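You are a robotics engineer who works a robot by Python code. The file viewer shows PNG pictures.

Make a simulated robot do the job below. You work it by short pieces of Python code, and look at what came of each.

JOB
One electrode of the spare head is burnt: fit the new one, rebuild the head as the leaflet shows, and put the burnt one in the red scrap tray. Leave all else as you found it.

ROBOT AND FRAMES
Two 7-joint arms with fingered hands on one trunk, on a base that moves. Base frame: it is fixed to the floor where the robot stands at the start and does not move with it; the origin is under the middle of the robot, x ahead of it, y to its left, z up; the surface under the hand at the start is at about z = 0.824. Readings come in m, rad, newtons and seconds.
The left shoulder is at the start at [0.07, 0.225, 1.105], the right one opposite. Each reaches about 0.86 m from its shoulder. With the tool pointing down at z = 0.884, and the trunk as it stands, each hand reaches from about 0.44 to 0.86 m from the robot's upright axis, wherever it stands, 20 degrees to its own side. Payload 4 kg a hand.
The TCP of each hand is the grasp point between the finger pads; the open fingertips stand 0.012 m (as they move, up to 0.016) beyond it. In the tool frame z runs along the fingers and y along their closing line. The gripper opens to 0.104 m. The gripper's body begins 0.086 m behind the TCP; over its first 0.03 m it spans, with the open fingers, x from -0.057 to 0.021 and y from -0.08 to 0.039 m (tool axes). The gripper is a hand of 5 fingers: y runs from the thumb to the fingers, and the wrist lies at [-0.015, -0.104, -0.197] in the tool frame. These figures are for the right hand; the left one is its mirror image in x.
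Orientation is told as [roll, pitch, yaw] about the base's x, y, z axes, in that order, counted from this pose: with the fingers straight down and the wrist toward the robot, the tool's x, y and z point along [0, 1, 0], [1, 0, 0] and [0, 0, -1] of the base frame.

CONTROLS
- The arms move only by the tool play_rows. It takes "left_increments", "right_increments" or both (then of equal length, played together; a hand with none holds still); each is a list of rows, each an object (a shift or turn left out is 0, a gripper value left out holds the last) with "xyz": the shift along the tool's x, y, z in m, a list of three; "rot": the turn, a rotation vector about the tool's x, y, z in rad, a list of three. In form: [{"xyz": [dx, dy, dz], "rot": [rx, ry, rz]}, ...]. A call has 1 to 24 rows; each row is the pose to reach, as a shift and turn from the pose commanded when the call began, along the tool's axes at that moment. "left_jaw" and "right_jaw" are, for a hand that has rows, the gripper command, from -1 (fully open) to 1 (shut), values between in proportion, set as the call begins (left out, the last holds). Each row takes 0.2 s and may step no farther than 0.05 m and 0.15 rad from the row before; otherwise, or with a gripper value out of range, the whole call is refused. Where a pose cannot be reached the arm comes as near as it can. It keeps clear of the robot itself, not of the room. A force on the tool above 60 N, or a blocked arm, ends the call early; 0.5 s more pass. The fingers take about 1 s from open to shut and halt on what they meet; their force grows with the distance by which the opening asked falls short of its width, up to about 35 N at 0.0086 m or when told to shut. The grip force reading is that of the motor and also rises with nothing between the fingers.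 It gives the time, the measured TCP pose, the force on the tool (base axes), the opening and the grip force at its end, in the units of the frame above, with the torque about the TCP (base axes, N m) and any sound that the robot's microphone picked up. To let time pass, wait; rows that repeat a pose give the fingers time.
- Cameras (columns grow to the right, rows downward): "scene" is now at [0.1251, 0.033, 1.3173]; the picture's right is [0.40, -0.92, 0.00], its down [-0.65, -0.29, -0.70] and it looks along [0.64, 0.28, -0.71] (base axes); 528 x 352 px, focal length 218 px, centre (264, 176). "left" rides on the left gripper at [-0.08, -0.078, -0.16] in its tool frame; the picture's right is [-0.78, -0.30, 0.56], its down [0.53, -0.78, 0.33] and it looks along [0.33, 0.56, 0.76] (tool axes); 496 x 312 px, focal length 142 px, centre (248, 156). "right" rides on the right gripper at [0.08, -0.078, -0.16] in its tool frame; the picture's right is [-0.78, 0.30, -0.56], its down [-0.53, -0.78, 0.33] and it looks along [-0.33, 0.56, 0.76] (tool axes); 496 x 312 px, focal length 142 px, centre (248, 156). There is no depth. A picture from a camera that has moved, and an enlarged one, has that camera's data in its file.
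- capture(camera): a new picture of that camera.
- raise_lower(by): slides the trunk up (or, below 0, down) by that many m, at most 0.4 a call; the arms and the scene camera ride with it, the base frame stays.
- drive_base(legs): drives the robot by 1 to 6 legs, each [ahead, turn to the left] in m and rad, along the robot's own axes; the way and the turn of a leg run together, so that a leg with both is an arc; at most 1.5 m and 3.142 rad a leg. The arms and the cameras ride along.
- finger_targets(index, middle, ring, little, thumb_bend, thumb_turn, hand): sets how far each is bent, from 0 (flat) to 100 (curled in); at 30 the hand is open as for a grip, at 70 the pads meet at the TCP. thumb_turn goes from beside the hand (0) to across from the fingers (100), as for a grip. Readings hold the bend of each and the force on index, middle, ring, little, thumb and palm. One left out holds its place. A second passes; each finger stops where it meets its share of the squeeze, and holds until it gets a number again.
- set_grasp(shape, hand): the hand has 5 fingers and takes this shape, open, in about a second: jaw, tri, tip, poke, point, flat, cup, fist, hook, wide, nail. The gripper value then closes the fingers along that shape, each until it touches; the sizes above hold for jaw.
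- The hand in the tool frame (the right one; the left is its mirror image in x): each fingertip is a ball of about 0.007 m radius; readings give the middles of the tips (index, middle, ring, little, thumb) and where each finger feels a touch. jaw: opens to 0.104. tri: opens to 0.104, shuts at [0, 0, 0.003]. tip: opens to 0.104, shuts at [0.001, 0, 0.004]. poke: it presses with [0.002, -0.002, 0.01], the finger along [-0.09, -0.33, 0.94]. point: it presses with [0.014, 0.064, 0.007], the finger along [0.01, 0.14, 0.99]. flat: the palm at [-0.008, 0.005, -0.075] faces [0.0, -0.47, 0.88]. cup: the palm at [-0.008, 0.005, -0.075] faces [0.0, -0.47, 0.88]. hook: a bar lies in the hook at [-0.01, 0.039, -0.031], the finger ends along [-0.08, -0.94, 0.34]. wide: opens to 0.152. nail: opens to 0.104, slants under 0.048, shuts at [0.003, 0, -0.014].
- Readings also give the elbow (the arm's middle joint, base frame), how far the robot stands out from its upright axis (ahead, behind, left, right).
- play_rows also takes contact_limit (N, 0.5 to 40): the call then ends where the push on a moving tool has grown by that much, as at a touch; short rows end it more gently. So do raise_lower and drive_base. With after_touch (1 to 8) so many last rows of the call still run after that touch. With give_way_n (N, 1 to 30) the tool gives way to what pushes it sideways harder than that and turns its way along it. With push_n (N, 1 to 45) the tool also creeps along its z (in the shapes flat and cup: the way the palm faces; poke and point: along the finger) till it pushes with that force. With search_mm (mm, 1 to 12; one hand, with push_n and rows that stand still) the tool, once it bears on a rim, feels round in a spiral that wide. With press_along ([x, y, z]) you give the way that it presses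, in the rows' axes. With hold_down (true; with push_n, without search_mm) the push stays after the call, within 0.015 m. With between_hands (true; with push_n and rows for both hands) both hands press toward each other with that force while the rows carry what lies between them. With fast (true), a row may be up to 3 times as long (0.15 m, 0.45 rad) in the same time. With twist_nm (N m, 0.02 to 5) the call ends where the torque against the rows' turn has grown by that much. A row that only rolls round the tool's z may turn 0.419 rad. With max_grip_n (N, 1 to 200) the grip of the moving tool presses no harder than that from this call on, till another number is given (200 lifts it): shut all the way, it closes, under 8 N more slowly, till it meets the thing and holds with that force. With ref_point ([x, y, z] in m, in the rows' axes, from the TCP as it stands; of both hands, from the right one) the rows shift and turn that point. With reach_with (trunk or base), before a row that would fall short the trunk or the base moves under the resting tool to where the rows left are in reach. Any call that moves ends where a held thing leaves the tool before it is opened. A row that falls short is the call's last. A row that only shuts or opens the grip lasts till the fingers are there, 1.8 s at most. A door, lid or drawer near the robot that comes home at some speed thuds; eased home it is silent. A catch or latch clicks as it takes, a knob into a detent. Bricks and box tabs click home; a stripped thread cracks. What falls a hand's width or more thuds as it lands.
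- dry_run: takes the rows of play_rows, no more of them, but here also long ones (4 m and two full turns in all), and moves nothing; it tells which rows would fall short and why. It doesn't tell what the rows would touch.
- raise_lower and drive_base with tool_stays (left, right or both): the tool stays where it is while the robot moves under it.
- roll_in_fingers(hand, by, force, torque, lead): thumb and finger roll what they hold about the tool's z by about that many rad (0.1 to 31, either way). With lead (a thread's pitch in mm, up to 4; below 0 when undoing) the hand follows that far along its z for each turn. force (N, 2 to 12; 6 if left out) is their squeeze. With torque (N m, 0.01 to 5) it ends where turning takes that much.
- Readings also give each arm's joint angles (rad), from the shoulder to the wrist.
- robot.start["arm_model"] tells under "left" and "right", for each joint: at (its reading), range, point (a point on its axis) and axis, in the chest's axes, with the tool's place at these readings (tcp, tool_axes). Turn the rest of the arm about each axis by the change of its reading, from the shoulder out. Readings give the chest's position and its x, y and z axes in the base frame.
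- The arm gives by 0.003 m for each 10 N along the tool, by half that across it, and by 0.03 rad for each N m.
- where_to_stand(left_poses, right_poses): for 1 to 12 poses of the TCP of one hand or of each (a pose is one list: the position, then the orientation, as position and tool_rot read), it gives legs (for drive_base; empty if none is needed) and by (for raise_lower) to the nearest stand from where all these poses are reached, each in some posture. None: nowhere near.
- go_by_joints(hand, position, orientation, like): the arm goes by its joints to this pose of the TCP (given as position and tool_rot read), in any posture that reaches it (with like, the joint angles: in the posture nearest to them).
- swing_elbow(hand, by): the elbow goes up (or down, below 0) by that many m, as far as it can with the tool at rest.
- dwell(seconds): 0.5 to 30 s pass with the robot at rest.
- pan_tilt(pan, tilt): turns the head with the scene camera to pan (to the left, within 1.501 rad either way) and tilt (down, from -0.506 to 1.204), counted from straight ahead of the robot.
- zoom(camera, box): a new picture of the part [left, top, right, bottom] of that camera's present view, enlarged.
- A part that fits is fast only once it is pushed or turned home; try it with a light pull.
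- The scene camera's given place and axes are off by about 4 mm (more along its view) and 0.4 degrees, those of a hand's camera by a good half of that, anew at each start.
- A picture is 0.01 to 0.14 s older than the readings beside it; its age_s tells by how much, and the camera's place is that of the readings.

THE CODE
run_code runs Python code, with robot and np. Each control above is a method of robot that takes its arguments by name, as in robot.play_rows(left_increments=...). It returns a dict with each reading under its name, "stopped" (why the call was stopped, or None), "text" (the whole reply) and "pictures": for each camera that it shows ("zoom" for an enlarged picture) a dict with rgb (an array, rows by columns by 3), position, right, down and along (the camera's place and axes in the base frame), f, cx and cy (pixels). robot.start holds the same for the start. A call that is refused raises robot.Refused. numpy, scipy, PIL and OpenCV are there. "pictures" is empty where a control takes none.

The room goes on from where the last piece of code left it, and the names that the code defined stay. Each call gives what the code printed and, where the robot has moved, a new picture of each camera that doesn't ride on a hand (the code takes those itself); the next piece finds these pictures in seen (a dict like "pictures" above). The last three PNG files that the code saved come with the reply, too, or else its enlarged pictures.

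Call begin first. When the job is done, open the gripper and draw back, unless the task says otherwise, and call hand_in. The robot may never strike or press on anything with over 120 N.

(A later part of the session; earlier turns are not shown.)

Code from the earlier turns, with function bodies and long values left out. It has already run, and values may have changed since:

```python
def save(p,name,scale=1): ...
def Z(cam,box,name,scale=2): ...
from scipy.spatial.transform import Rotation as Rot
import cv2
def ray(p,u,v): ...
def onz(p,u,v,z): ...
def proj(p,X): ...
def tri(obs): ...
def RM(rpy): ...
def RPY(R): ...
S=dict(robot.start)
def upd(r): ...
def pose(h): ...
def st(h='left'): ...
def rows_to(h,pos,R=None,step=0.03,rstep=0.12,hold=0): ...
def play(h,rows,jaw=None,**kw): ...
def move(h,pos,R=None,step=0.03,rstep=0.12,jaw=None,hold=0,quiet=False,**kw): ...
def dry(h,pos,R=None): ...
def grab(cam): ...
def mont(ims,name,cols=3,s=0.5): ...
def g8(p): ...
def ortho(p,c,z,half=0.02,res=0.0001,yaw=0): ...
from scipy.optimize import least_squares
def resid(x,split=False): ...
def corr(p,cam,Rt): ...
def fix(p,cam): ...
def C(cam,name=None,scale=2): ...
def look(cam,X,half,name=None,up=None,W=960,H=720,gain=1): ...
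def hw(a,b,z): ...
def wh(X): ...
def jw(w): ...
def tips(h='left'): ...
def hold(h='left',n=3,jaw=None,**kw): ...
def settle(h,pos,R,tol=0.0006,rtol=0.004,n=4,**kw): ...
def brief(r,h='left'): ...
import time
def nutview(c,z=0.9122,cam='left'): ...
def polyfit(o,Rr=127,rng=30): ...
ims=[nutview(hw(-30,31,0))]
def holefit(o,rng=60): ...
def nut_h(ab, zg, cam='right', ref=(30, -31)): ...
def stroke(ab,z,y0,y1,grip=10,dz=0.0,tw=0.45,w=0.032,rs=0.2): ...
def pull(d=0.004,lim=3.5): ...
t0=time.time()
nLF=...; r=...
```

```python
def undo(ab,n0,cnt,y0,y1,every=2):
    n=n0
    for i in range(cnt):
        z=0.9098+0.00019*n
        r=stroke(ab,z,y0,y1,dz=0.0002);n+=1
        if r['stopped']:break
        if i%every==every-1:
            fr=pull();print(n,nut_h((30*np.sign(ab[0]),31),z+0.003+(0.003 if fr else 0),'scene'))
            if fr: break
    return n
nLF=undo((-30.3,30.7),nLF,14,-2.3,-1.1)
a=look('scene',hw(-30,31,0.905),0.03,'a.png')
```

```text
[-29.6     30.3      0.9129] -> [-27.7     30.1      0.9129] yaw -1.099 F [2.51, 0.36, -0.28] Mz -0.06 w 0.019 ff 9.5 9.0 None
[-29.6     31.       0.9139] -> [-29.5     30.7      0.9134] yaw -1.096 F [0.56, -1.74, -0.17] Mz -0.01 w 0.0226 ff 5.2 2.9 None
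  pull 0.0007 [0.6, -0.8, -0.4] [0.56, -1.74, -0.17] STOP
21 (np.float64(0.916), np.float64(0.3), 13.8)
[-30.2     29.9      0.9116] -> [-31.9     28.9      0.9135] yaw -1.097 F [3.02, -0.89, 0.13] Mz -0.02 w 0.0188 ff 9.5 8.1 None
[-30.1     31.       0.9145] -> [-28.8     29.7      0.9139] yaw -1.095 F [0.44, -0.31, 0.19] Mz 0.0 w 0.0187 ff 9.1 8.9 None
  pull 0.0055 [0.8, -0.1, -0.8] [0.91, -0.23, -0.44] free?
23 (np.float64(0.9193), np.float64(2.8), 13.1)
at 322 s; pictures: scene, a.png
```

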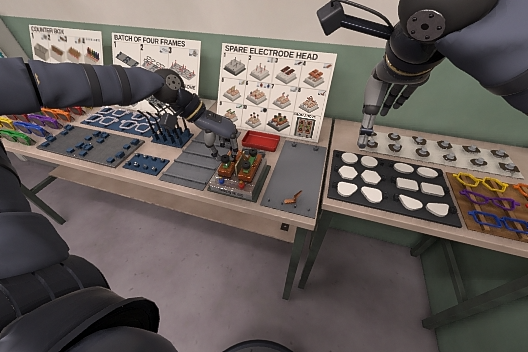

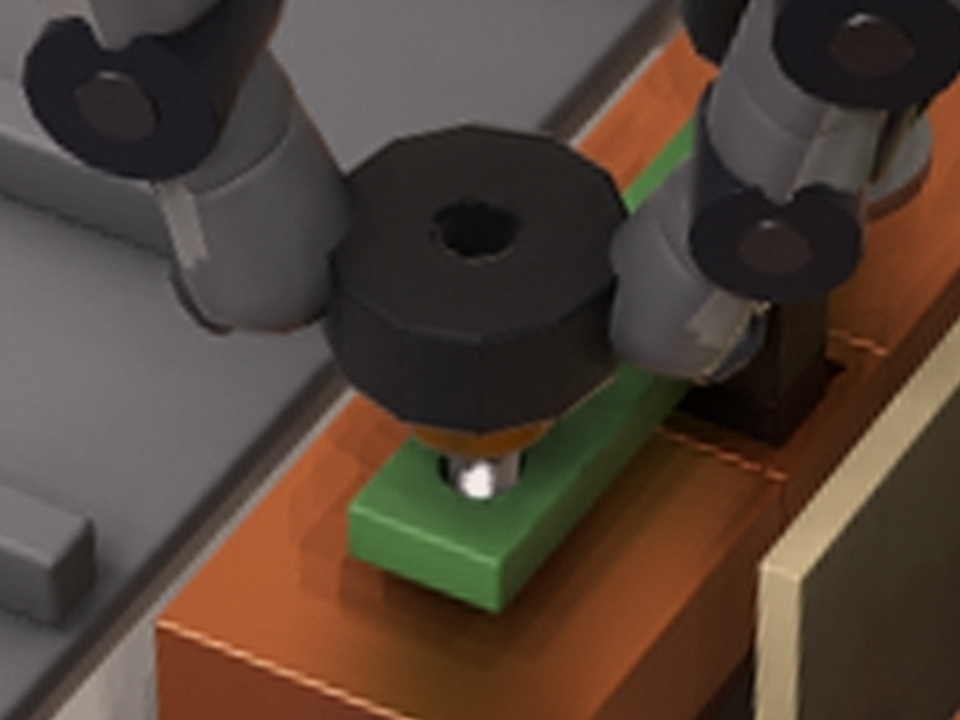

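```python
p,R=pose('left')
move('left',p+[0,0,0.016],None,step=0.003,contact_limit=5)
p,R=pose('left')
move('left',p+[0,0,0.025],None,step=0.008)
a=look('scene',hw(-30,31,0.92),0.045,'a.png');b=look('left',hw(-30,31,0.92),0.045,'b.png',up=[0,0,1])
print(dry('left',[0.58,0.16,0.845],[0,0,-1.1]))
```

```text
t 323.2 left pos [0.5064, 0.3195, 0.935] rot [0.0, 0.003, -1.097] F [0.3, 0.3, -0.6] M [0.02, -0.01, -0.01] w 0.0184 g 10.2 ff [9.1, 0.1, 0.0, 0.0, 9.1, 0.0] stop None
t 324.3 left pos [0.5092, 0.3182, 0.9585] rot [0.0, 0.003, -1.097] F [-0.1, -0.1, -0.1] M [0.0, -0.01, -0.02] w 0.0183 g 9.9 ff [9.5, 0.0, 0.0, 0.0, 9.5, 0.1] stop None
every row is in reach
left fingertips at the last pose, as now bent (base frame): [[0.585, 0.146, 0.841], [0.585, 0.166, 0.904], [0.599, 0.176, 0.91], [0.609, 0.182, 0.915], [0.57, 0.177, 0.842]]
at 324 s; pictures: scene, a.png, b.png
```

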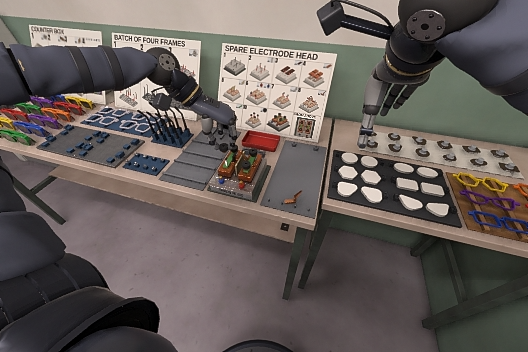

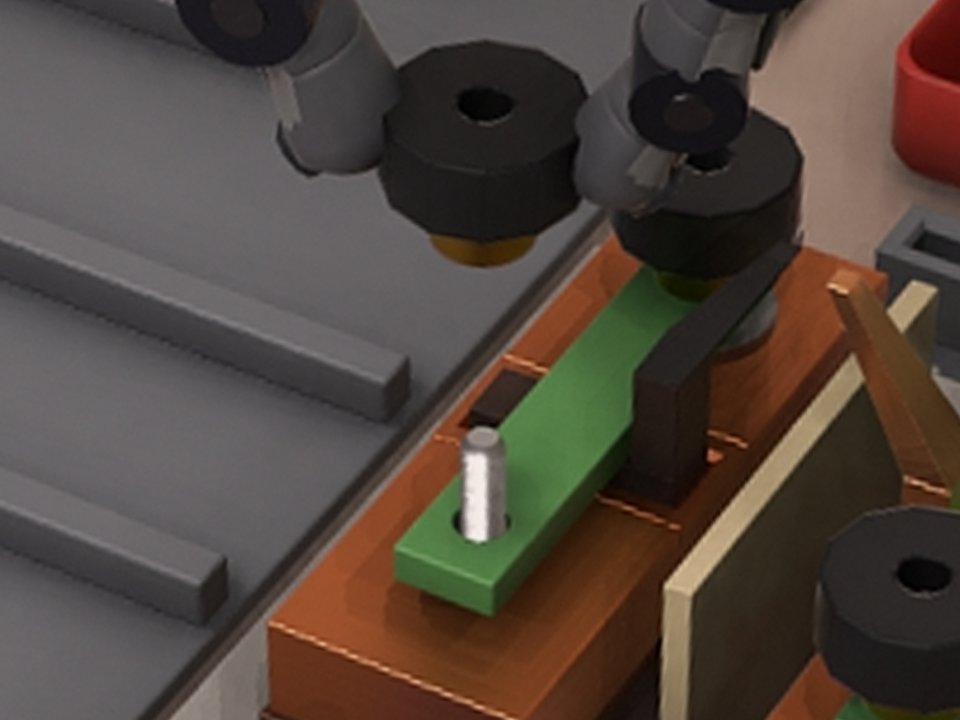

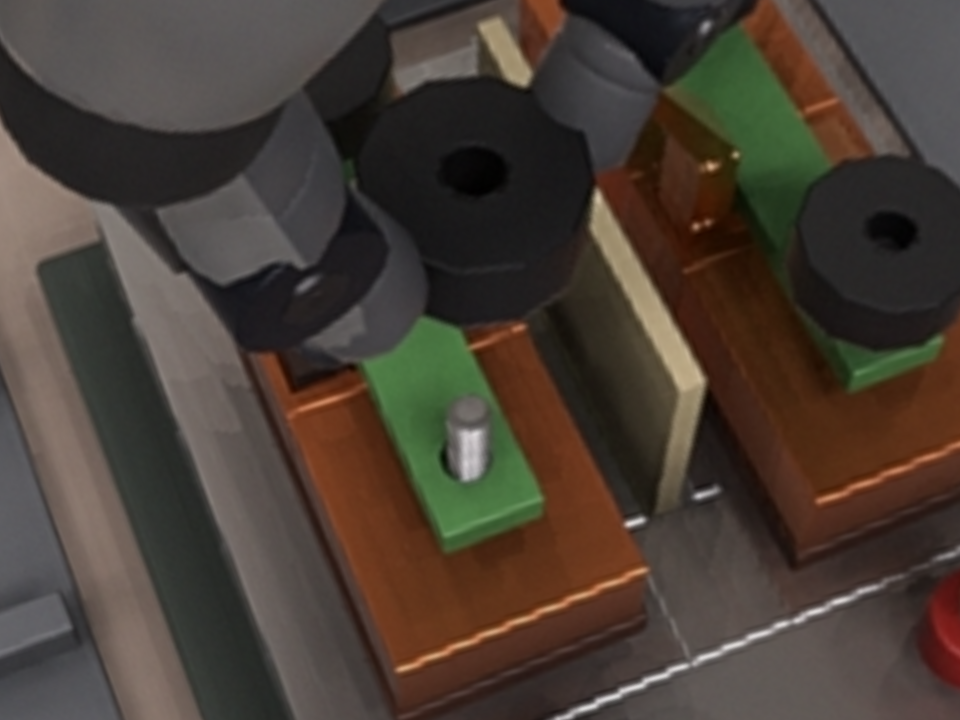

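```python
RP=[0,0,-1.1]
p,R=pose('left')
move('left',[p[0],p[1],0.985],RP,step=0.015)
move('left',[0.59,0.135,0.985],RP,step=0.025)
move('left',[0.59,0.135,0.86],RP,step=0.02,hold=1)
r=move('left',[0.59,0.135,0.840],RP,step=0.002,contact_limit=2.5)
a=look('scene',[0.59,0.135,0.84],0.035,'a.png');b=look('left',[0.59,0.135,0.84],0.035,'b.png',up=[0,0,1])
```

```text
t 325.2 left pos [0.5072, 0.3186, 0.985] rot [0.0, 0.003, -1.097] F [0.4, -0.2, 0.2] M [0.01, -0.03, 0.04] w 0.0183 g 9.8 ff [9.6, 0.0, 0.1, 0.0, 9.5, 0.0] stop None
t 327.4 left pos [0.5888, 0.1354, 0.9849] rot [-0.002, 0.005, -1.097] F [0.3, -0.8, -0.4] M [0.03, 0.02, 0.02] w 0.0183 g 9.8 ff [9.5, 0.0, 0.1, 0.0, 9.4, 0.0] stop None
t 329.5 left pos [0.5927, 0.1346, 0.8611] rot [0.005, -0.009, -1.098] F [0.1, 0.4, -1.2] M [0.02, -0.01, -0.03] w 0.0186 g 10.2 ff [8.8, 0.0, 0.0, 0.0, 8.8, 0.0] stop None
t 330.3 left pos [0.591, 0.1366, 0.8576] rot [0.005, -0.009, -1.098] F [0.2, -0.2, -0.5] M [0.0, 0.01, -0.03] w 0.0186 g 10.1 ff [8.8, 0.0, 0.1, 0.0, 8.8, 0.1] stop None
at 330 s; pictures: scene, a.png, b.png
```

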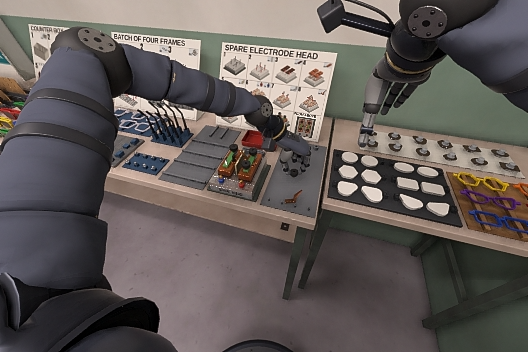

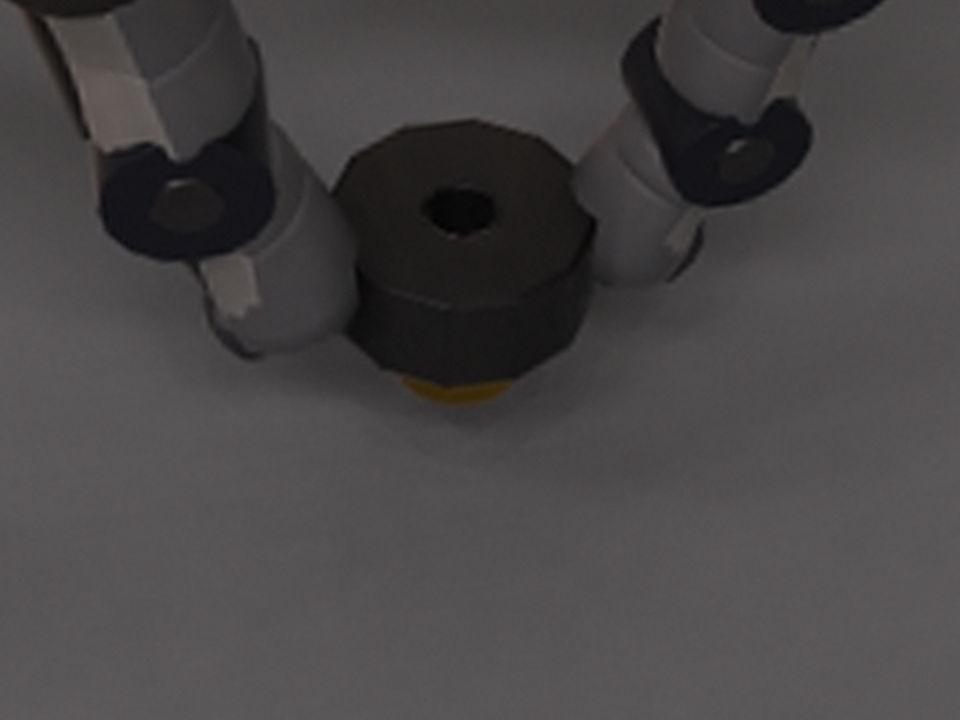

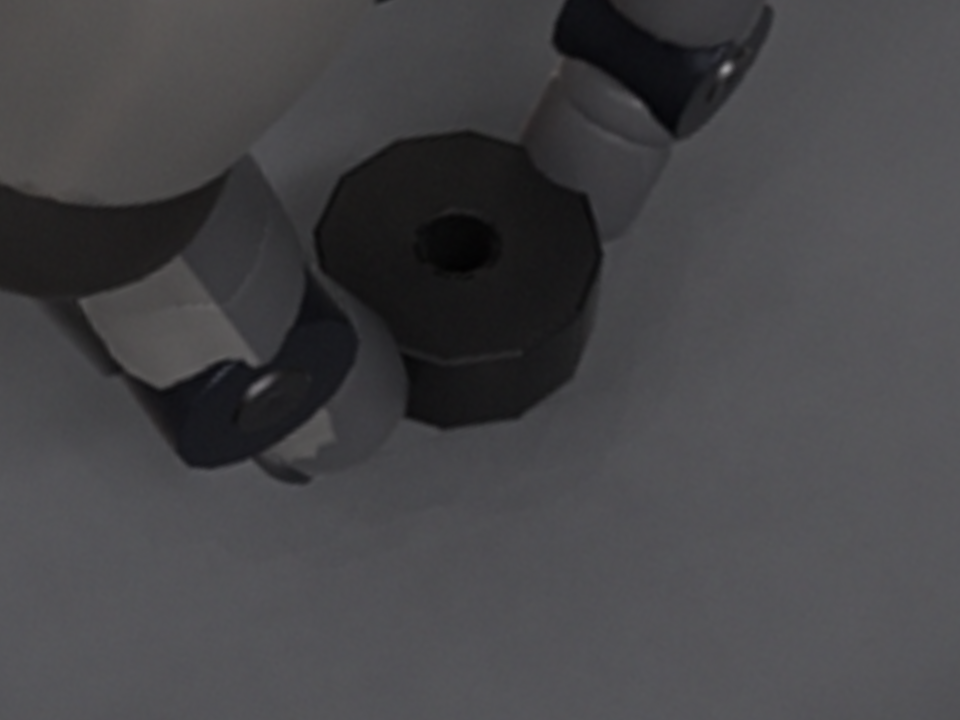

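```python
print(r['text']);print(r['stopped'])
```

```text
time: 330.3
left_position: [0.591, 0.1366, 0.8576]
left_tool_rot: [0.005, -0.009, -1.098]
left_wrist_force: [0.2, -0.2, -0.5]
left_moment: [0.0, 0.01, -0.03]
left_gripper_width: 0.0186
left_grip_force: 10.1
left_shape: tip
left_bend: [63.0, 100.0, 100.0, 100.0, 62.0, 100.0]
left_finger forces: [8.8, 0.0, 0.1, 0.0, 8.8, 0.1]
left_fingertips: [[-0.0012, 0.0172, 0.004], [0.0083, -0.0016, -0.0589], [0.025, -0.004, -0.0646], [0.0358, -0.0047, -0.0709], [-0.001, -0.0174, 0.0021]]
left_touch: [[-0.0008, 0.0105, 0.0034], -, -, -, [-0.0015, -0.0129, 0.0023]]
left_joint angles: [-1.164, 2.553, 0.757, 1.536, 2.519, -0.487, -0.812]
left_elbow: [0.3359, 0.397, 1.2036]
left hand out of reach, approached as far as the arm can: row 3 (row 3: joint 1, 2 at its end (1 is at the shoulder); short by 0.004 m and 0.0 rad)
right_position: [0.52, -0.0014, 1.0994]
right_tool_rot: [0.0, -0.001, -0.001]
right_wrist_force: [0.6, -0.2, 0.4]
right_moment: [-0.01, -0.02, 0.04]
right_gripper_width: 0.1035
right_grip_force: 0.1
right_shape: jaw
right_bend: [30.0, 30.0, 30.0, 30.0, 30.0, 97.0]
right_finger forces: [0.0, 0.1, 0.0, 0.0, 0.0, 0.0]
right_fingertips: [[0.0058, 0.0578, 0.0024], [-0.0105, 0.0595, 0.0041], [-0.0283, 0.0583, 0.0001], [-0.0424, 0.0569, -0.0187], [-0.0005, -0.0595, 0.0022]]
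right_joint angles: [1.747, 0.278, -1.169, 1.724, -1.997, 1.873, -1.854]
right_elbow: [0.3865, -0.2954, 1.1657]
left joints allow a turn about the tool's z of: [0.0, -0.175]
trunk travel left (down, up): [-0.602, 0.338]
robot x, y, heading: [0.0016, -0.0017, -0.001]
stands out: [0.657, 0.27, 0.478, 0.365]
chest position: [0.0006, 0.0, 1.1063]
chest axes: [[1.0, 0.0, -0.0002], [0.0, 1.0, -0.0001], [0.0002, 0.0001, 1.0]]
head pan, tilt: [0.414, 0.796]
None
at 330 s; pictures: none, as the robot has not moved
```

```python
_play=play
def play(h,rows,jaw=None,**kw):
    r=_play(h,rows,jaw,**kw)
    for l in r['text'].split('\n'):
        if 'out of reach' in l or 'sound' in l or 'heard' in l: print('!!',l)
    if 'left_mean force' not in r: S['left_mean force']=None
    return r
move('left',[0.59,0.135,0.90],[0,0,-0.5],step=0.02,hold=1);print(S['left_joint angles'],S['left_elbow'])
r=upd(robot.swing_elbow(hand='left',by=-0.08));print(S['left_joint angles'],S['left_elbow']);st()
print(dry('left',[0.59,0.135,0.84],[0,0,-0.5]))
```

```text
t 331.8 left pos [0.5898, 0.1339, 0.9007] rot [0.0, 0.004, -0.504] F [-0.4, -0.6, 0.5] M [0.0, 0.01, 0.0] w 0.0186 g 9.8 ff [8.8, 0.1, 0.0, 0.0, 8.9, 0.0] stop None
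[-1.004, 2.562, 0.744, 1.768, 1.515, -0.483, 0.731] [0.3162, 0.3924, 1.2449]
[-1.157, 2.457, 0.981, 1.768, 1.415, -0.66, 0.695] [0.3191, 0.4206, 1.2045]
t 332.7 left pos [0.5899, 0.1334, 0.901] rot [0.002, 0.005, -0.504] F [-0.4, -0.7, -0.7] M [-0.02, 0.0, -0.02] w 0.0186 g 9.3 ff [8.8, 0.0, 0.1, 0.0, 8.8, 0.0] stop None
every row is in reach
left fingertips at the last pose, as now bent (base frame): [[0.603, 0.127, 0.836], [0.591, 0.143, 0.899], [0.598, 0.159, 0.905], [0.603, 0.17, 0.91], [0.573, 0.143, 0.837]]
at 333 s; pictures: scene
```

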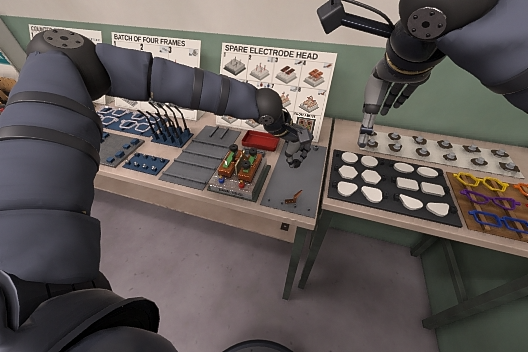

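```python
RP=[0,0,-0.5]
move('left',[0.59,0.135,0.856],RP,step=0.015,hold=1);print(S['left_joint angles'])
r=move('left',[0.59,0.135,0.840],RP,step=0.002,contact_limit=2.5);print(S['left_joint angles'])
a=look('scene',[0.59,0.135,0.84],0.035,'a.png',gain=1.4)
```

```text
t 334.0 left pos [0.5895, 0.1339, 0.8556] rot [0.003, -0.002, -0.506] F [-0.1, 0.7, -0.3] M [-0.03, -0.01, -0.02] w 0.0186 g 10.2 ff [8.7, 0.0, 0.0, 0.0, 8.9, 0.0] stop None
[-1.155, 2.517, 0.826, 1.761, 1.299, -0.504, 0.838]
t 336.3 left pos [0.5893, 0.1356, 0.8432] rot [-0.007, 0.001, -0.499] F [-0.2, 0.6, 0.3] M [0.01, 0.0, 0.0] w 0.0184 g 9.9 ff [9.3, 0.0, 0.0, 0.1, 9.2, 0.0] stop stopped in row 8 (left hand): the force on the tool changed by as much as was asked; the commanded pose now lies on the row's line, as far along as the tool got
[-1.168, 2.541, 0.785, 1.749, 1.262, -0.464, 0.895]
at 336 s; pictures: scene, a.png
```

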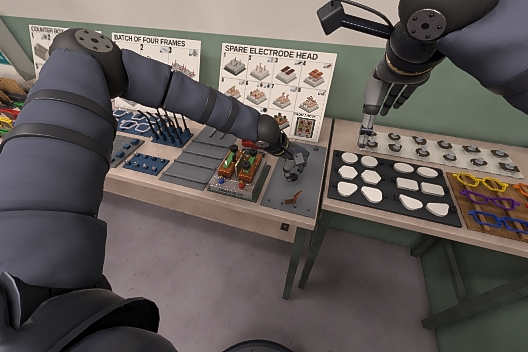

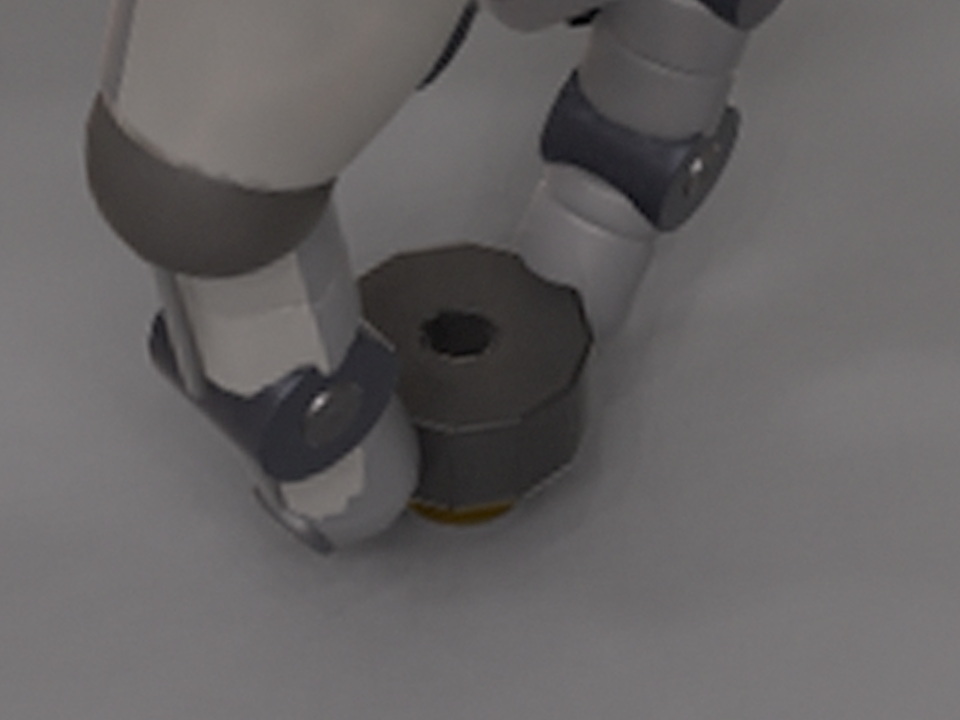

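```python
hold('left',4,jw(0.04))
p,R=pose('left');NUT1=p.copy()
move('left',p+[0,0,0.03],None,step=0.006,max_grip_n=200)
a=look('scene',[0.59,0.135,0.84],0.035,'a.png',gain=1.4)
move('left',[0.56,0.22,1.0],[0,0,-0.3],step=0.03)
AM=robot.start['arm_model']
def fk(h,q):
    m=AM[h];Rr=np.eye(3);t=np.zeros(3);elb=None
    for i in range(7):
        pt=np.array(m['point'][i]);ax=np.array(m['axis'][i])
        if i==3: elb=Rr@pt+t
        Ri=Rot.from_rotvec(ax/np.linalg.norm(ax)*(q[i]-m['at'][i])).as_matrix()
        t=t+Rr@(pt-Ri@pt);Rr=Rr@Ri
    c=np.array(S['chest position'])
    return Rr@np.array(m['tcp'])+t+c,Rr@np.array(m['tool_axes']).T,elb+c
def ik(h,pos,rpy,q0):
    rg=np.array(AM[h]['range']);Rt=RM(rpy)
    def f(q):
        p,R,e=fk(h,q);u=(q-rg.mean(1))/(rg[:,1]-rg[:,0])*2
        return np.concatenate([(p-pos)*100,Rot.from_matrix(Rt.T@R).as_rotvec()*30,0.05*u**3])
    s=least_squares(f,np.clip(q0,rg[:,0]+1e-3,rg[:,1]-1e-3),bounds=(rg[:,0],rg[:,1]))
    q=s.x;return q,np.abs(s.fun[:6]).max(),np.minimum(q-rg[:,0],rg[:,1]-q).min(),fk(h,q)[2]
print(fk('left',S['left_joint angles'])[0],S['left_position'])
qA=np.array([-0.8,2.1,0.7,1.6,2.0,-1,0]);qB=np.array([1.9,0.7,-2.1,1.6,2.0,-1,0]);qC=np.array([1.2,0.5,1.0,1.6,2.0,-1.5,1])
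for n,pos,y in [('LF',hw(-30,31,.91),-2.3),('LF',hw(-30,31,.91),-1.1),('LB',hw(30,31,.91),-1.8),('LB',hw(30,31,.91),-0.2),('el',hw(0,19,.9),0.12),('new',np.array([.505,.105,.84]),0.5),('nut',np.array([.59,.135,.845]),-0.5),('tray',np.array([.7,.3,.86]),0.12),('rail',np.array([.70,.45,.85]),-1.45)]:
    for q0 in(qA,qB,qC):
        q,e,m,el=ik('left',pos,[0,0,y],q0);print(n,y,q.round(2),round(e,3),round(m,2),el.round(2))
```

```text
t 339.8 left pos [0.5895, 0.1351, 0.8733] rot [-0.007, 0.001, -0.499] F [0.5, -0.1, 0.5] M [0.0, -0.04, 0.04] w 0.0384 g 0.0 ff [0.0, 0.1, 0.1, 0.0, 0.1, 0.0] stop None
t 341.5 left pos [0.5602, 0.2228, 0.9988] rot [0.0, -0.005, -0.301] F [0.0, 0.3, 0.3] M [-0.01, 0.02, 0.0] w 0.0384 g 0.1 ff [0.1, 0.0, 0.0, 0.0, 0.0, 0.1] stop None
[0.5604 0.2234 0.9981] [0.5602, 0.2228, 0.9988]
LF -2.3 [-1.14  2.35  0.8   1.25  2.59 -1.58 -2.12] 0.0 0.01 [0.3  0.45 1.2 ]
LF -2.3 [ 1.59  0.91 -1.6   1.25  2.19 -1.79 -1.89] 0.0 0.22 [0.29 0.47 1.11]
LF -2.3 [ 1.59  0.91 -1.6   1.25  2.19 -1.79 -1.89] 0.0 0.22 [0.29 0.47 1.11]
LF -1.1 [-0.83  2.01  0.6   1.72  2.39 -0.82 -0.99] 0.0 0.32 [0.19 0.52 1.2 ]
LF -1.1 [ 1.08  1.22 -0.95  1.72  1.84 -1.23 -0.7 ] 0.0 0.77 [0.19 0.53 1.06]
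LF -1.1 [ 1.08  1.22 -0.95  1.72  1.84 -1.23 -0.7 ] 0.0 0.77 [0.19 0.53 1.06]
LB -1.8 [-1.15  2.41  0.69  1.07  2.8  -1.39 -1.87] 0.0 0.0 [0.31 0.44 1.2 ]
LB -1.8 [ 1.46  0.87 -1.35  1.07  2.09 -1.66 -1.55] 0.0 0.35 [0.3  0.46 1.09]
LB -1.8 [ 1.46  0.87 -1.35  1.07  2.09 -1.66 -1.55] 0.0 0.35 [0.3  0.46 1.09]
LB -0.2 [-0.76  2.17  0.48  1.84  1.51 -0.54  0.64] 0.0 0.39 [0.22 0.49 1.24]
LB -0.2 [ 1.24  1.19 -1.16  1.84  1.2  -1.11  0.47] 0.0 0.67 [0.21 0.53 1.07]
LB -0.2 [ 1.24  1.19 -1.16  1.84  1.2  -1.11  0.47] 0.0 0.67 [0.21 0.53 1.07]
el 0.12 [-0.76  2.19  0.5   2.02  1.12 -0.77  1.33] 0.0 0.38 [0.22 0.49 1.24]
el 0.12 [ 1.32  1.19 -1.3   2.02  0.97 -1.27  1.  ] 0.0 0.49 [0.21 0.53 1.08]
el 0.12 [ 1.32  1.19 -1.3   2.02  0.97 -1.27  1.  ] 0.0 0.49 [0.21 0.53 1.08]
new 0.5 [-1.15  2.57  0.93  2.13  1.05 -1.26  2.16] 3.788 0.0 [0.34 0.39 1.21]
new 0.5 [ 1.64  0.49 -1.88  2.01  0.94 -1.6   2.09] 0.0 0.4 [0.37 0.36 1.12]
new 0.5 [ 1.64  0.49 -1.88  2.01  0.94 -1.6   2.09] 0.0 0.4 [0.37 0.36 1.12]
nut -0.5 [-1.15  2.56  0.77  1.75  1.26 -0.46  0.91] 0.0 0.0 [0.33 0.4  1.21]
nut -0.5 [ 1.19  0.75 -1.26  1.75  1.01 -1.08  0.5 ] 0.0 0.76 [0.31 0.44 1.02]
nut -0.5 [ 1.19  0.75 -1.26  1.75  1.01 -1.08  0.5 ] 0.0 0.76 [0.31 0.44 1.02]
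tray 0.12 [-1.15  2.57  0.62  1.32  1.54 -0.54  0.99] 0.242 0.0 [0.33 0.4  1.21]
tray 0.12 [ 1.28  0.75 -1.23  1.31  0.93 -1.13  0.71] 0.0 0.88 [0.32 0.44 1.04]
tray 0.12 [ 1.28  0.75 -1.23  1.31  0.93 -1.13  0.71] 0.0 0.88 [0.32 0.44 1.04]
rail -1.45 [-1.15  2.38  0.54  0.94  2.86 -1.1  -1.78] 7.521 0.0 [0.3  0.45 1.19]
rail -1.45 [ 1.5   0.54 -1.85  0.13  2.48 -1.55 -1.89] 4.237 0.09 [0.36 0.38 1.08]
rail -1.45 [ 1.45  0.53 -1.05  0.12  1.72 -1.59 -1.87] 4.237 0.09 [0.36 0.38 1.08]
at 341 s; pictures: scene, a.png
```

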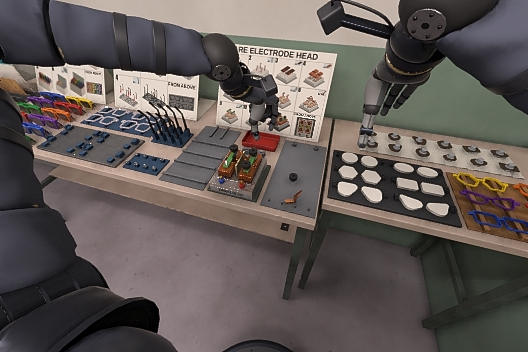

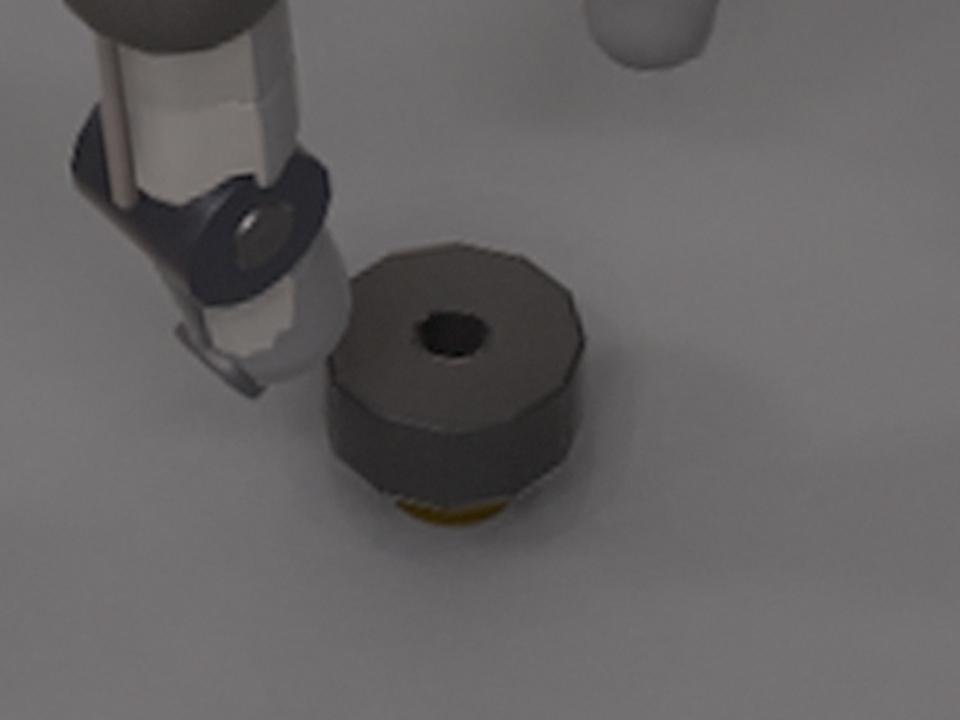

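```python
move('left',[0.47,0.40,1.06],[0,0,-0.3],step=0.04,hold=1)
q1=np.array(S['left_joint angles']);q2,e,m,el=ik('left',np.array([0.47,0.40,1.06]),[0,0,-0.3],qB);print(q1,q2,e,m,el)
for t in np.linspace(0,1,7):
    p,R,e=fk('left',q1+(q2-q1)*t);print(p.round(3),RPY(R).round(2),e.round(2))
```

```text
t 343.3 left pos [0.4685, 0.3982, 1.0631] rot [0.001, 0.003, -0.298] F [0.1, -0.9, 0.0] M [-0.01, 0.03, -0.02] w 0.0384 g 0.0 ff [0.0, 0.0, 0.1, 0.0, 0.1, 0.0] stop None
[-0.286  1.705  0.682  1.906  1.742 -1.257  0.145] [ 1.5734  1.4758 -1.0847  1.9026  1.6407 -1.3925  0.1523] 2.2200829413007497e-05 0.6106935423257196 [0.1191 0.5521 1.1167]
[0.469 0.398 1.063] [ 0.   0.  -0.3] [0.1  0.55 1.16]
[0.46  0.417 1.061] [-0.01 -0.   -0.25] [0.09 0.55 1.15]
[0.455 0.427 1.057] [-0.03 -0.01 -0.22] [0.08 0.55 1.13]
[0.455 0.427 1.053] [-0.05 -0.01 -0.22] [0.08 0.56 1.12]
[0.458 0.42  1.051] [-0.05 -0.01 -0.24] [0.09 0.56 1.11]
[0.464 0.41  1.053] [-0.04 -0.01 -0.27] [0.11 0.55 1.11]
[0.47 0.4  1.06] [-0.  -0.  -0.3] [0.12 0.55 1.12]
at 343 s; pictures: scene
```

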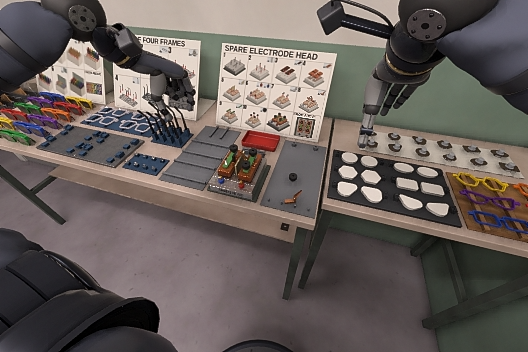

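```python
r=upd(robot.go_by_joints(hand='left',position=[0.47,0.40,1.06],orientation=[0,0,-0.3],like=q2.tolist()));st();print(S['left_joint angles'])
move('left',hw(30,31,0.98),[0,0,-1.2],jaw=jw(0.033),hold=1);print(S['left_joint angles'],S['left_elbow'])
move('left',hw(30,31,0.93),[0,0,-1.2],step=0.015,hold=1)
move('left',hw(30,31,0.93),[0,0,-1.2],step=0.015,hold=1)
a=look('scene',hw(30,31,0.905),0.04,'a.png');b=look('left',hw(30,31,0.905),0.04,'b.png',up=[0,0,1]);c=look('right',hw(30,31,0.905),0.04,'c.png')
```

```text
t 347.1 left pos [0.4714, 0.4004, 1.0597] rot [0.0, -0.001, -0.304] F [-0.3, 0.5, -0.6] M [0.0, 0.01, -0.02] w 0.0384 g 0.0 ff [0.0, 0.0, 0.0, 0.0, 0.0, 0.1] stop None
[1.134, 1.461, -0.648, 1.916, 1.604, -1.405, 0.147]
t 349.3 left pos [0.5645, 0.3267, 0.98] rot [-0.005, -0.004, -1.193] F [0.4, 0.3, 0.6] M [-0.04, 0.0, 0.01] w 0.0311 g 0.0 ff [0.1, 0.1, 0.0, 0.0, 0.0, 0.1] stop None
[1.166, 0.951, -0.733, 1.391, 1.73, -1.581, -0.812] [0.2637, 0.4867, 1.054]
t 350.7 left pos [0.5669, 0.3273, 0.931] rot [0.004, 0.007, -1.204] F [-0.7, 0.4, 0.5] M [0.03, -0.02, 0.0] w 0.0311 g 0.1 ff [0.0, 0.0, 0.0, 0.1, 0.1, 0.0] stop None
t 351.2 left pos [0.5676, 0.3265, 0.9288] rot [0.005, -0.004, -1.203] F [0.7, -0.2, 0.6] M [-0.02, 0.02, 0.0] w 0.0311 g 0.1 ff [0.1, 0.0, 0.0, 0.0, 0.0, 0.0] stop None
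at 351 s; pictures: scene, a.png, b.png, c.png
```

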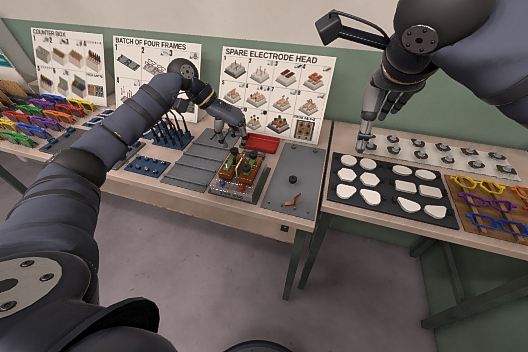

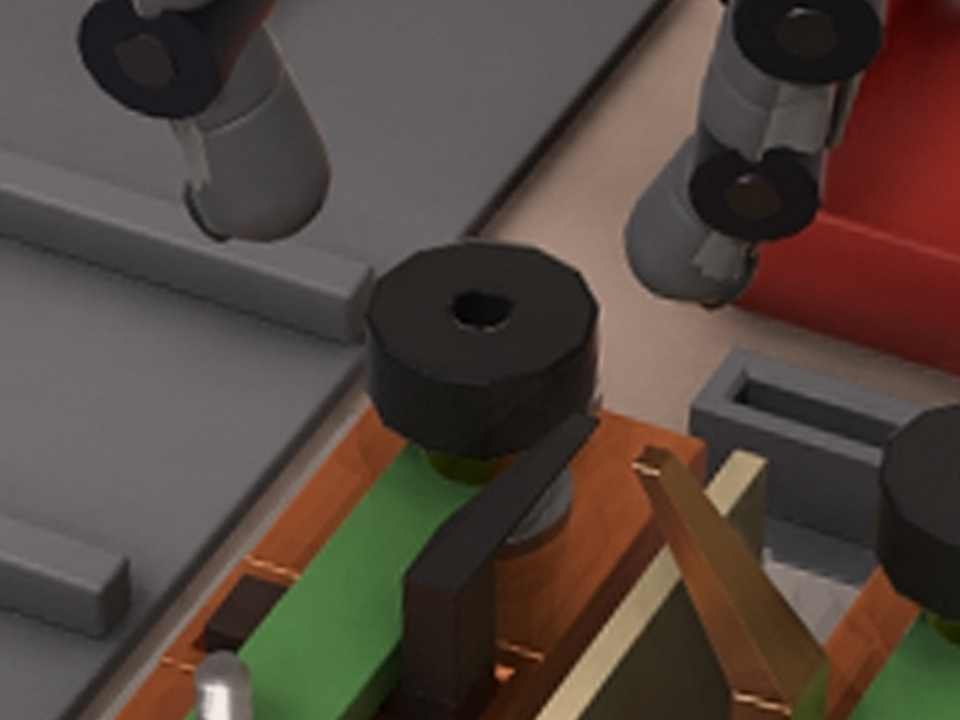

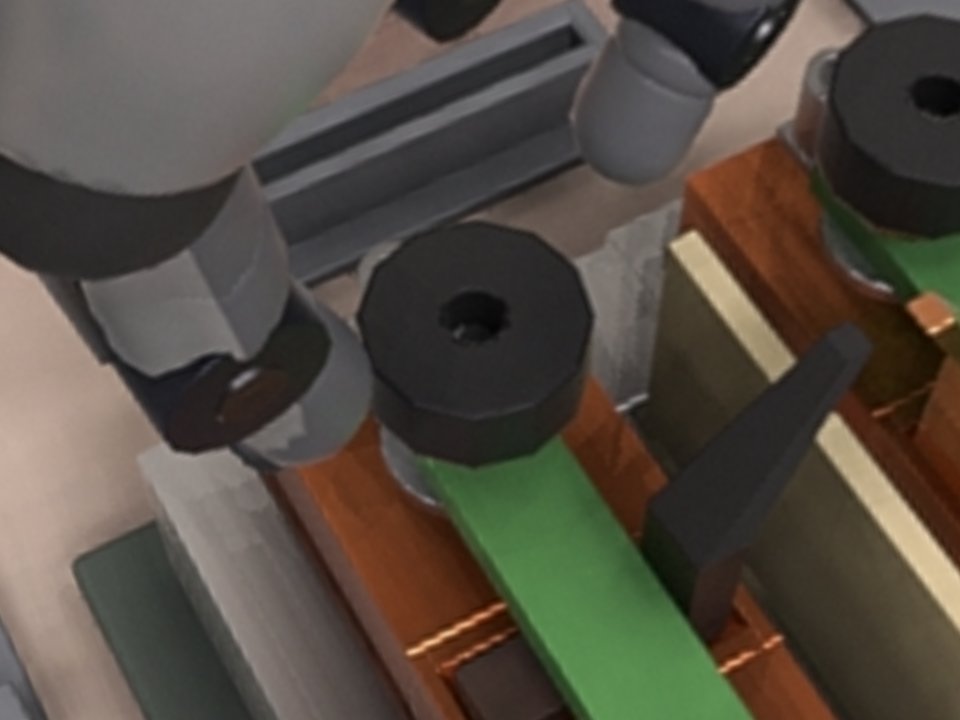

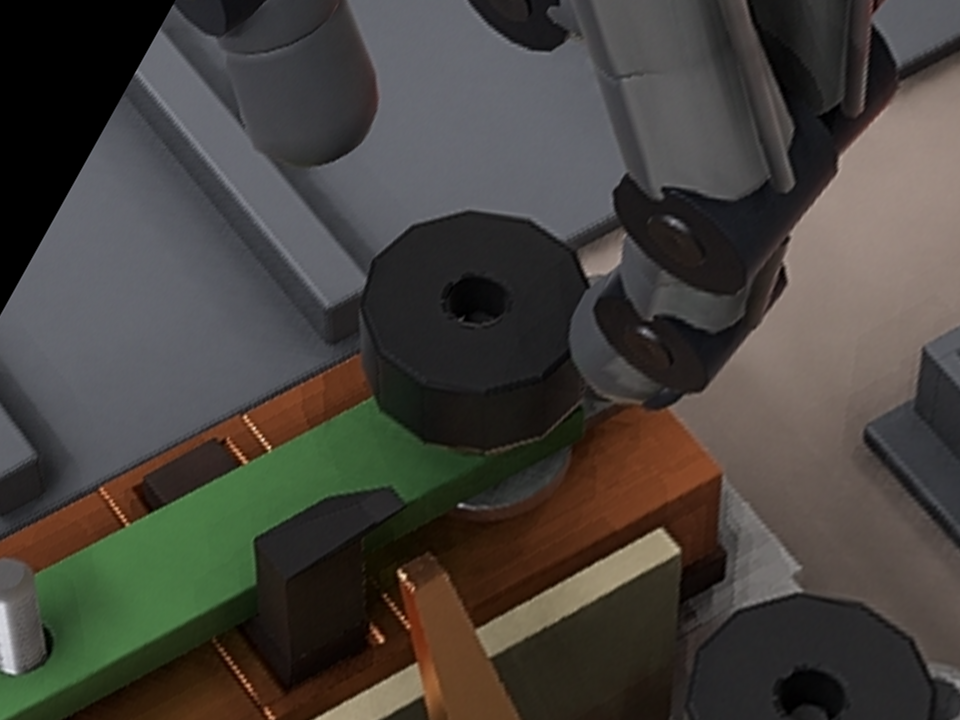

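```python
move('left',hw(30,31,0.910),[0,0,-1.2],step=0.006,hold=1,contact_limit=4)
def stroke_slow(ab,z,y0,y1,grip=28,tw=0.6,n=4):
    hold('left',2,jw(0.032),max_grip_n=200)
    r=move('left',hw(*ab,z),[0,0,y0],hold=1,rstep=0.145,quiet=True)
    if np.linalg.norm(pose('left')[0]-hw(*ab,z))>0.001: move('left',hw(*ab,z),[0,0,y0],hold=1,quiet=True)
    hold('left',7,1,max_grip_n=grip);print(wh(pose('left')[0]),S['left_touch'],S['left_mean force'])
    c=hw(30*np.sign(ab[0]),31,0)
    ims=[nutview(c,z+0.0025)];print(polyfit(ims[-1]))
    for i in range(n):
        d=-(y1-y0)/n
        r=play('left',[{'rot':[0,0,d*k/3]} for k in (1,2,3,3,3)],twist_nm=tw)
        ims.append(nutview(c,z+0.0025));print('yaw',S['left_tool_rot'][2],'F',S['left_wrist_force'],'Mz',S['left_moment'][2],'w',S['left_gripper_width'],polyfit(ims[-1]),r['stopped'])
        if r['stopped']: break
    return ims
ims=stroke_slow((30,31),0.910,-1.72,-0.56,n=5)
mont(ims,'a.png',3,0.8);print(S['left_joint angles'])
```

```text
t 352.4 left pos [0.5664, 0.3263, 0.9108] rot [-0.006, -0.003, -1.196] F [-0.3, -0.5, -0.8] M [-0.01, 0.02, -0.01] w 0.0311 g 0.0 ff [0.1, 0.0, 0.1, 0.0, 0.1, 0.1] stop None
[29.4    29.5     0.9103] [[-0.0002, 0.0112, 0.0035], None, None, None, [0.0, -0.0125, 0.0031]] [-0.8, -0.89, 0.0]
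(3470, np.float64(0.0), 1.3, -0.4)
yaw -1.493 F [-3.6, -1.2, 0.7] Mz -0.17 w 0.0151 (3646, np.float64(0.0), -0.8, 0.7) None
yaw -1.268 F [-9.0, -3.3, -0.5] Mz -0.22 w 0.0144 (2884, np.float64(0.0), 0.7, 0.4) None
yaw -1.038 F [-11.3, -5.9, 0.3] Mz -0.26 w 0.0137 (2684, np.float64(6.0), 0.2, 0.9) None
yaw -0.963 F [0.3, -8.1, -1.3] Mz -0.01 w 0.0068 (1691, np.float64(2.0), -0.5, 0.2) stopped in row 3 (left hand): the held thing left the tool; the commanded pose is now the measured one
[0.976, 1.023, -0.756, 1.555, 1.62, -1.304, -0.592]
at 362 s; pictures: scene, a.png
```

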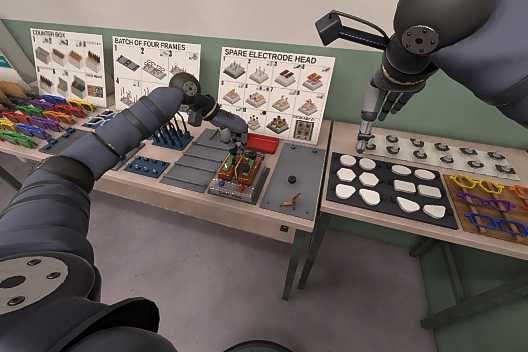

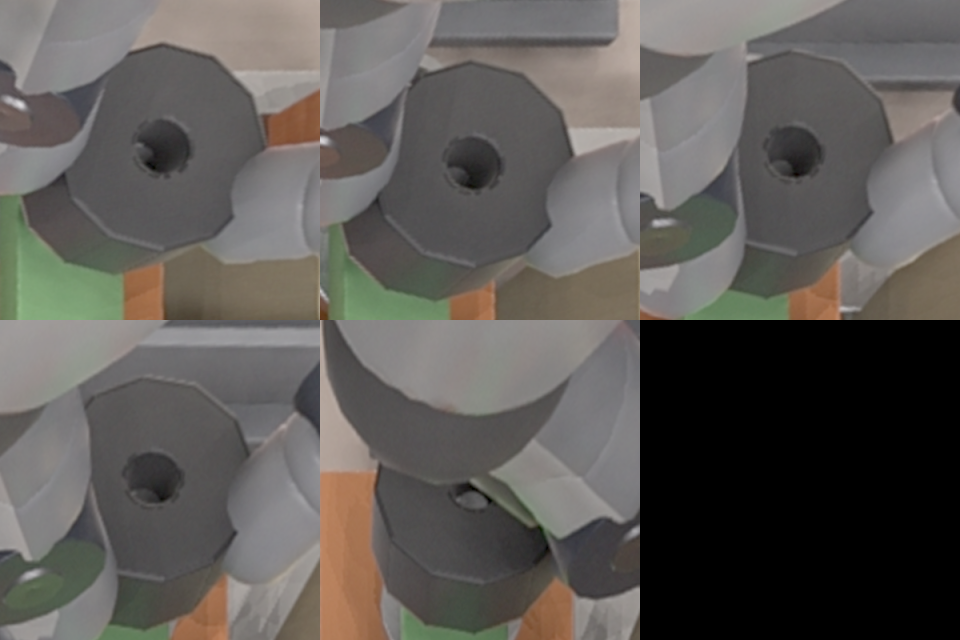

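```python
r=upd(robot.dwell(seconds=0.5));brief(r);print([wh(t) for t in tips()[[0,4]]])
a=look('scene',hw(20,25,0.905),0.04,'a.png');b=look('left',hw(20,25,0.905),0.04,'b.png',up=[0,0,1]);c=look('right',hw(20,25,0.905),0.04,'c.png')
```

```text
time: 362.2
left_position: [0.5659, 0.3132, 0.9094]
left_tool_rot: [-0.004, -0.003, -0.962]
left_wrist_force: [0.4, -8.3, -1.4]
left_mean force: [0.32, -7.88, -0.64]
left_moment: [0.0, -0.02, -0.05]
left_gripper_width: 0.0037
left_grip_force: 27.7
left_finger forces: [20.0, 0.0, 0.0, 0.1, 0.1, 0.0]
left_fingertips: [[-0.0018, 0.0018, 0.0021], [0.0075, -0.0034, -0.0576], [0.0249, -0.0046, -0.0652], [0.0367, -0.0046, -0.0704], [-0.0113, 0.01, -0.005]]
left_touch: [[-0.0042, 0.0031, -0.0018], -, -, -, -]
[array([26.9   , 15.2   ,  0.9073]), array([22.4   ,  3.5   ,  0.9145])]
at 362 s; pictures: scene, a.png, b.png, c.png
```

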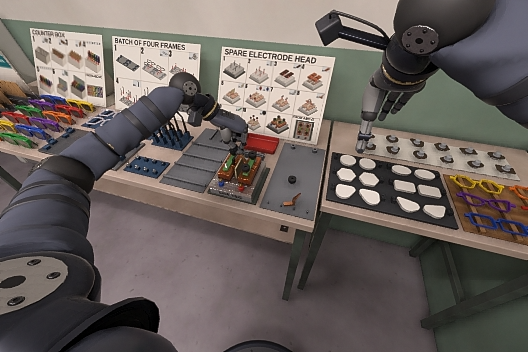

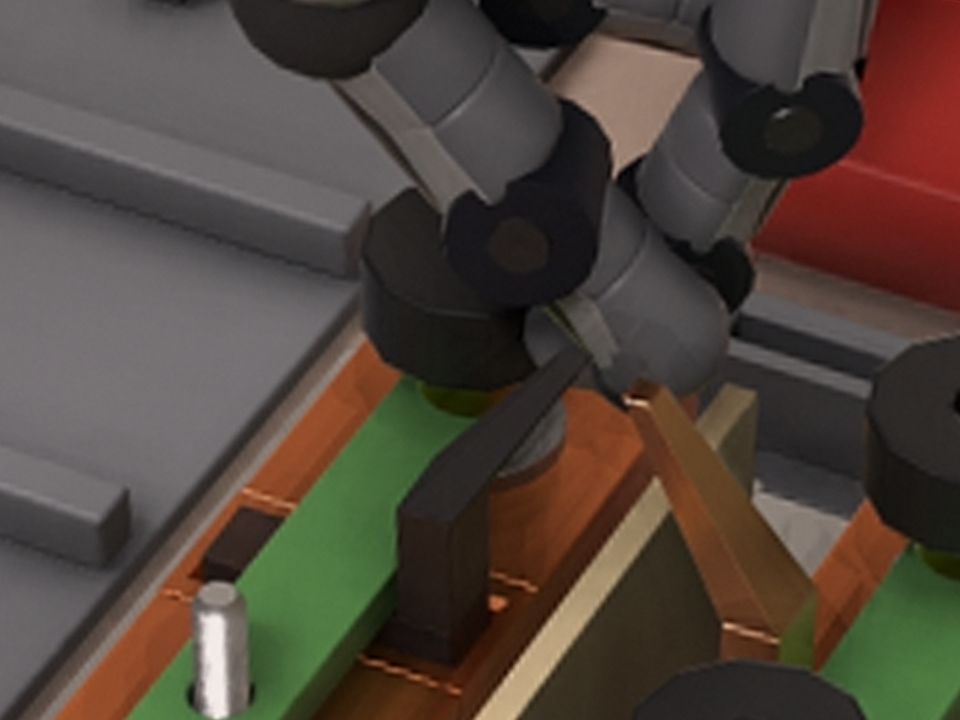

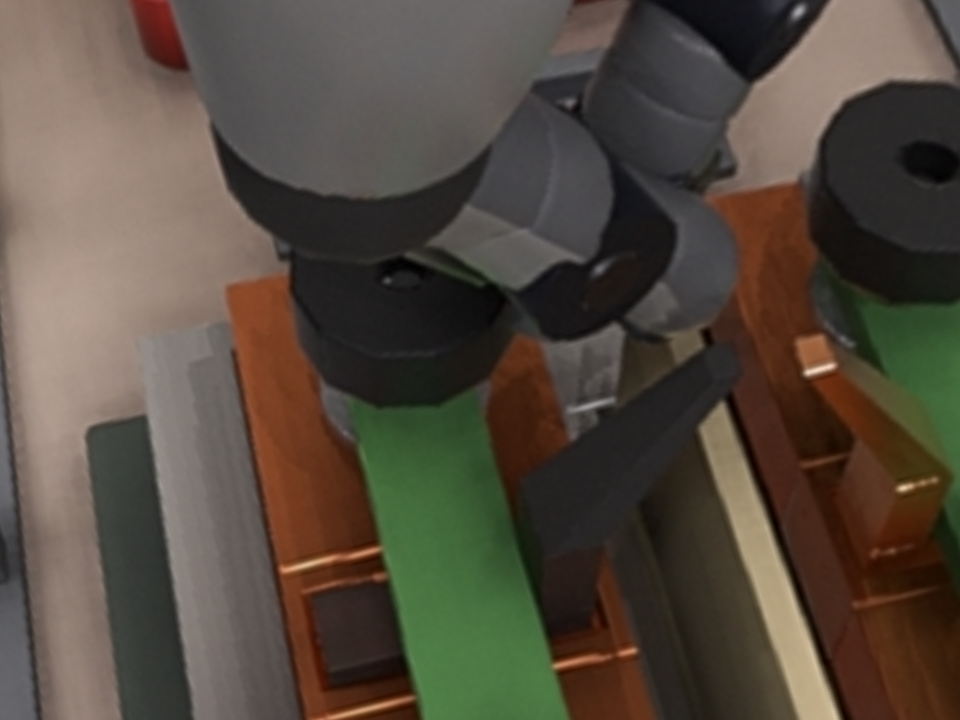

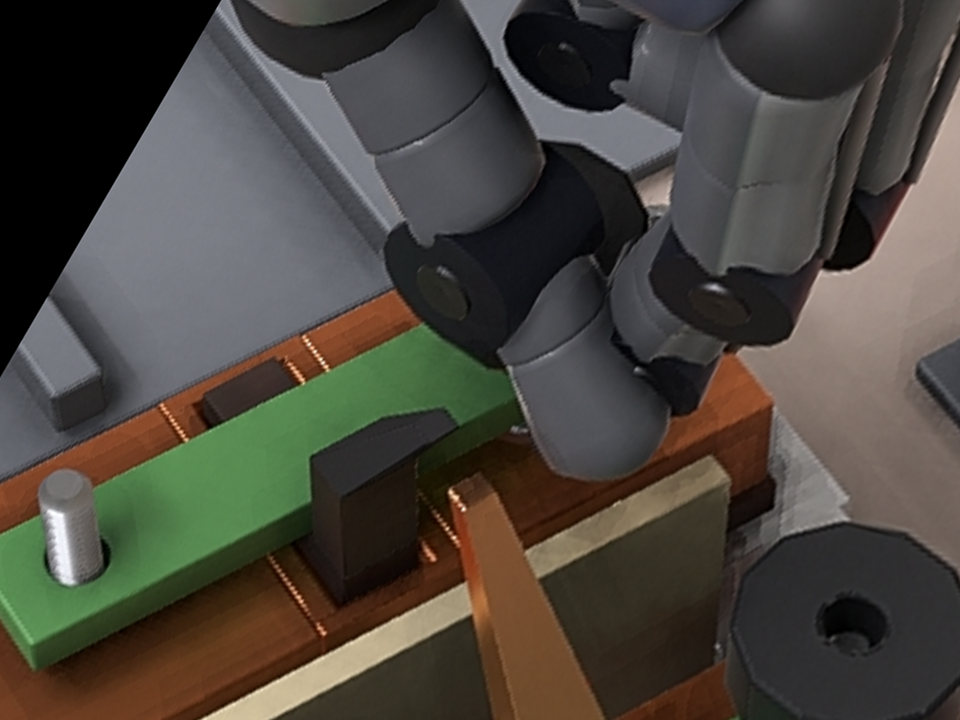

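```python
r=play('left',[{'xyz':[0,0,0]}]*2+[{'xyz':[0,0,-0.004*k]} for k in range(1,9)],max_grip_n=2);st()
move('left',hw(30,31,0.96),[0,0,-1.2],jaw=jw(0.033),max_grip_n=200,hold=2);print(S['left_fingertips'])
a=look('scene',hw(0,10,0.90),0.055,'a.png');c=look('right',hw(0,10,0.905),0.055,'c.png')
o=nutview(hw(30,31,0),0.9125);print(polyfit(o))
```

```text
t 364.6 left pos [0.5665, 0.3176, 0.9408] rot [-0.001, 0.004, -0.961] F [-0.1, -0.5, -1.1] M [-0.02, 0.01, -0.01] w 0.0 g 1.7 ff [0.0, 0.0, 0.1, 0.0, 0.0, 0.0] stop None
t 365.7 left pos [0.5665, 0.3267, 0.9611] rot [-0.002, -0.006, -1.206] F [0.4, -0.8, -0.5] M [-0.01, 0.04, 0.0] w 0.033 g 0.0 ff [0.1, 0.0, 0.0, 0.0, 0.0, 0.0] stop None
[[-0.0002, 0.0231, 0.0037], [0.0078, -0.0035, -0.0466], [0.0254, -0.0063, -0.0561], [0.0366, -0.0077, -0.0621], [-0.0002, -0.0233, 0.003]]
(5491, np.float64(5.0), -0.3, 0.3)
at 366 s; pictures: scene, a.png, c.png
```

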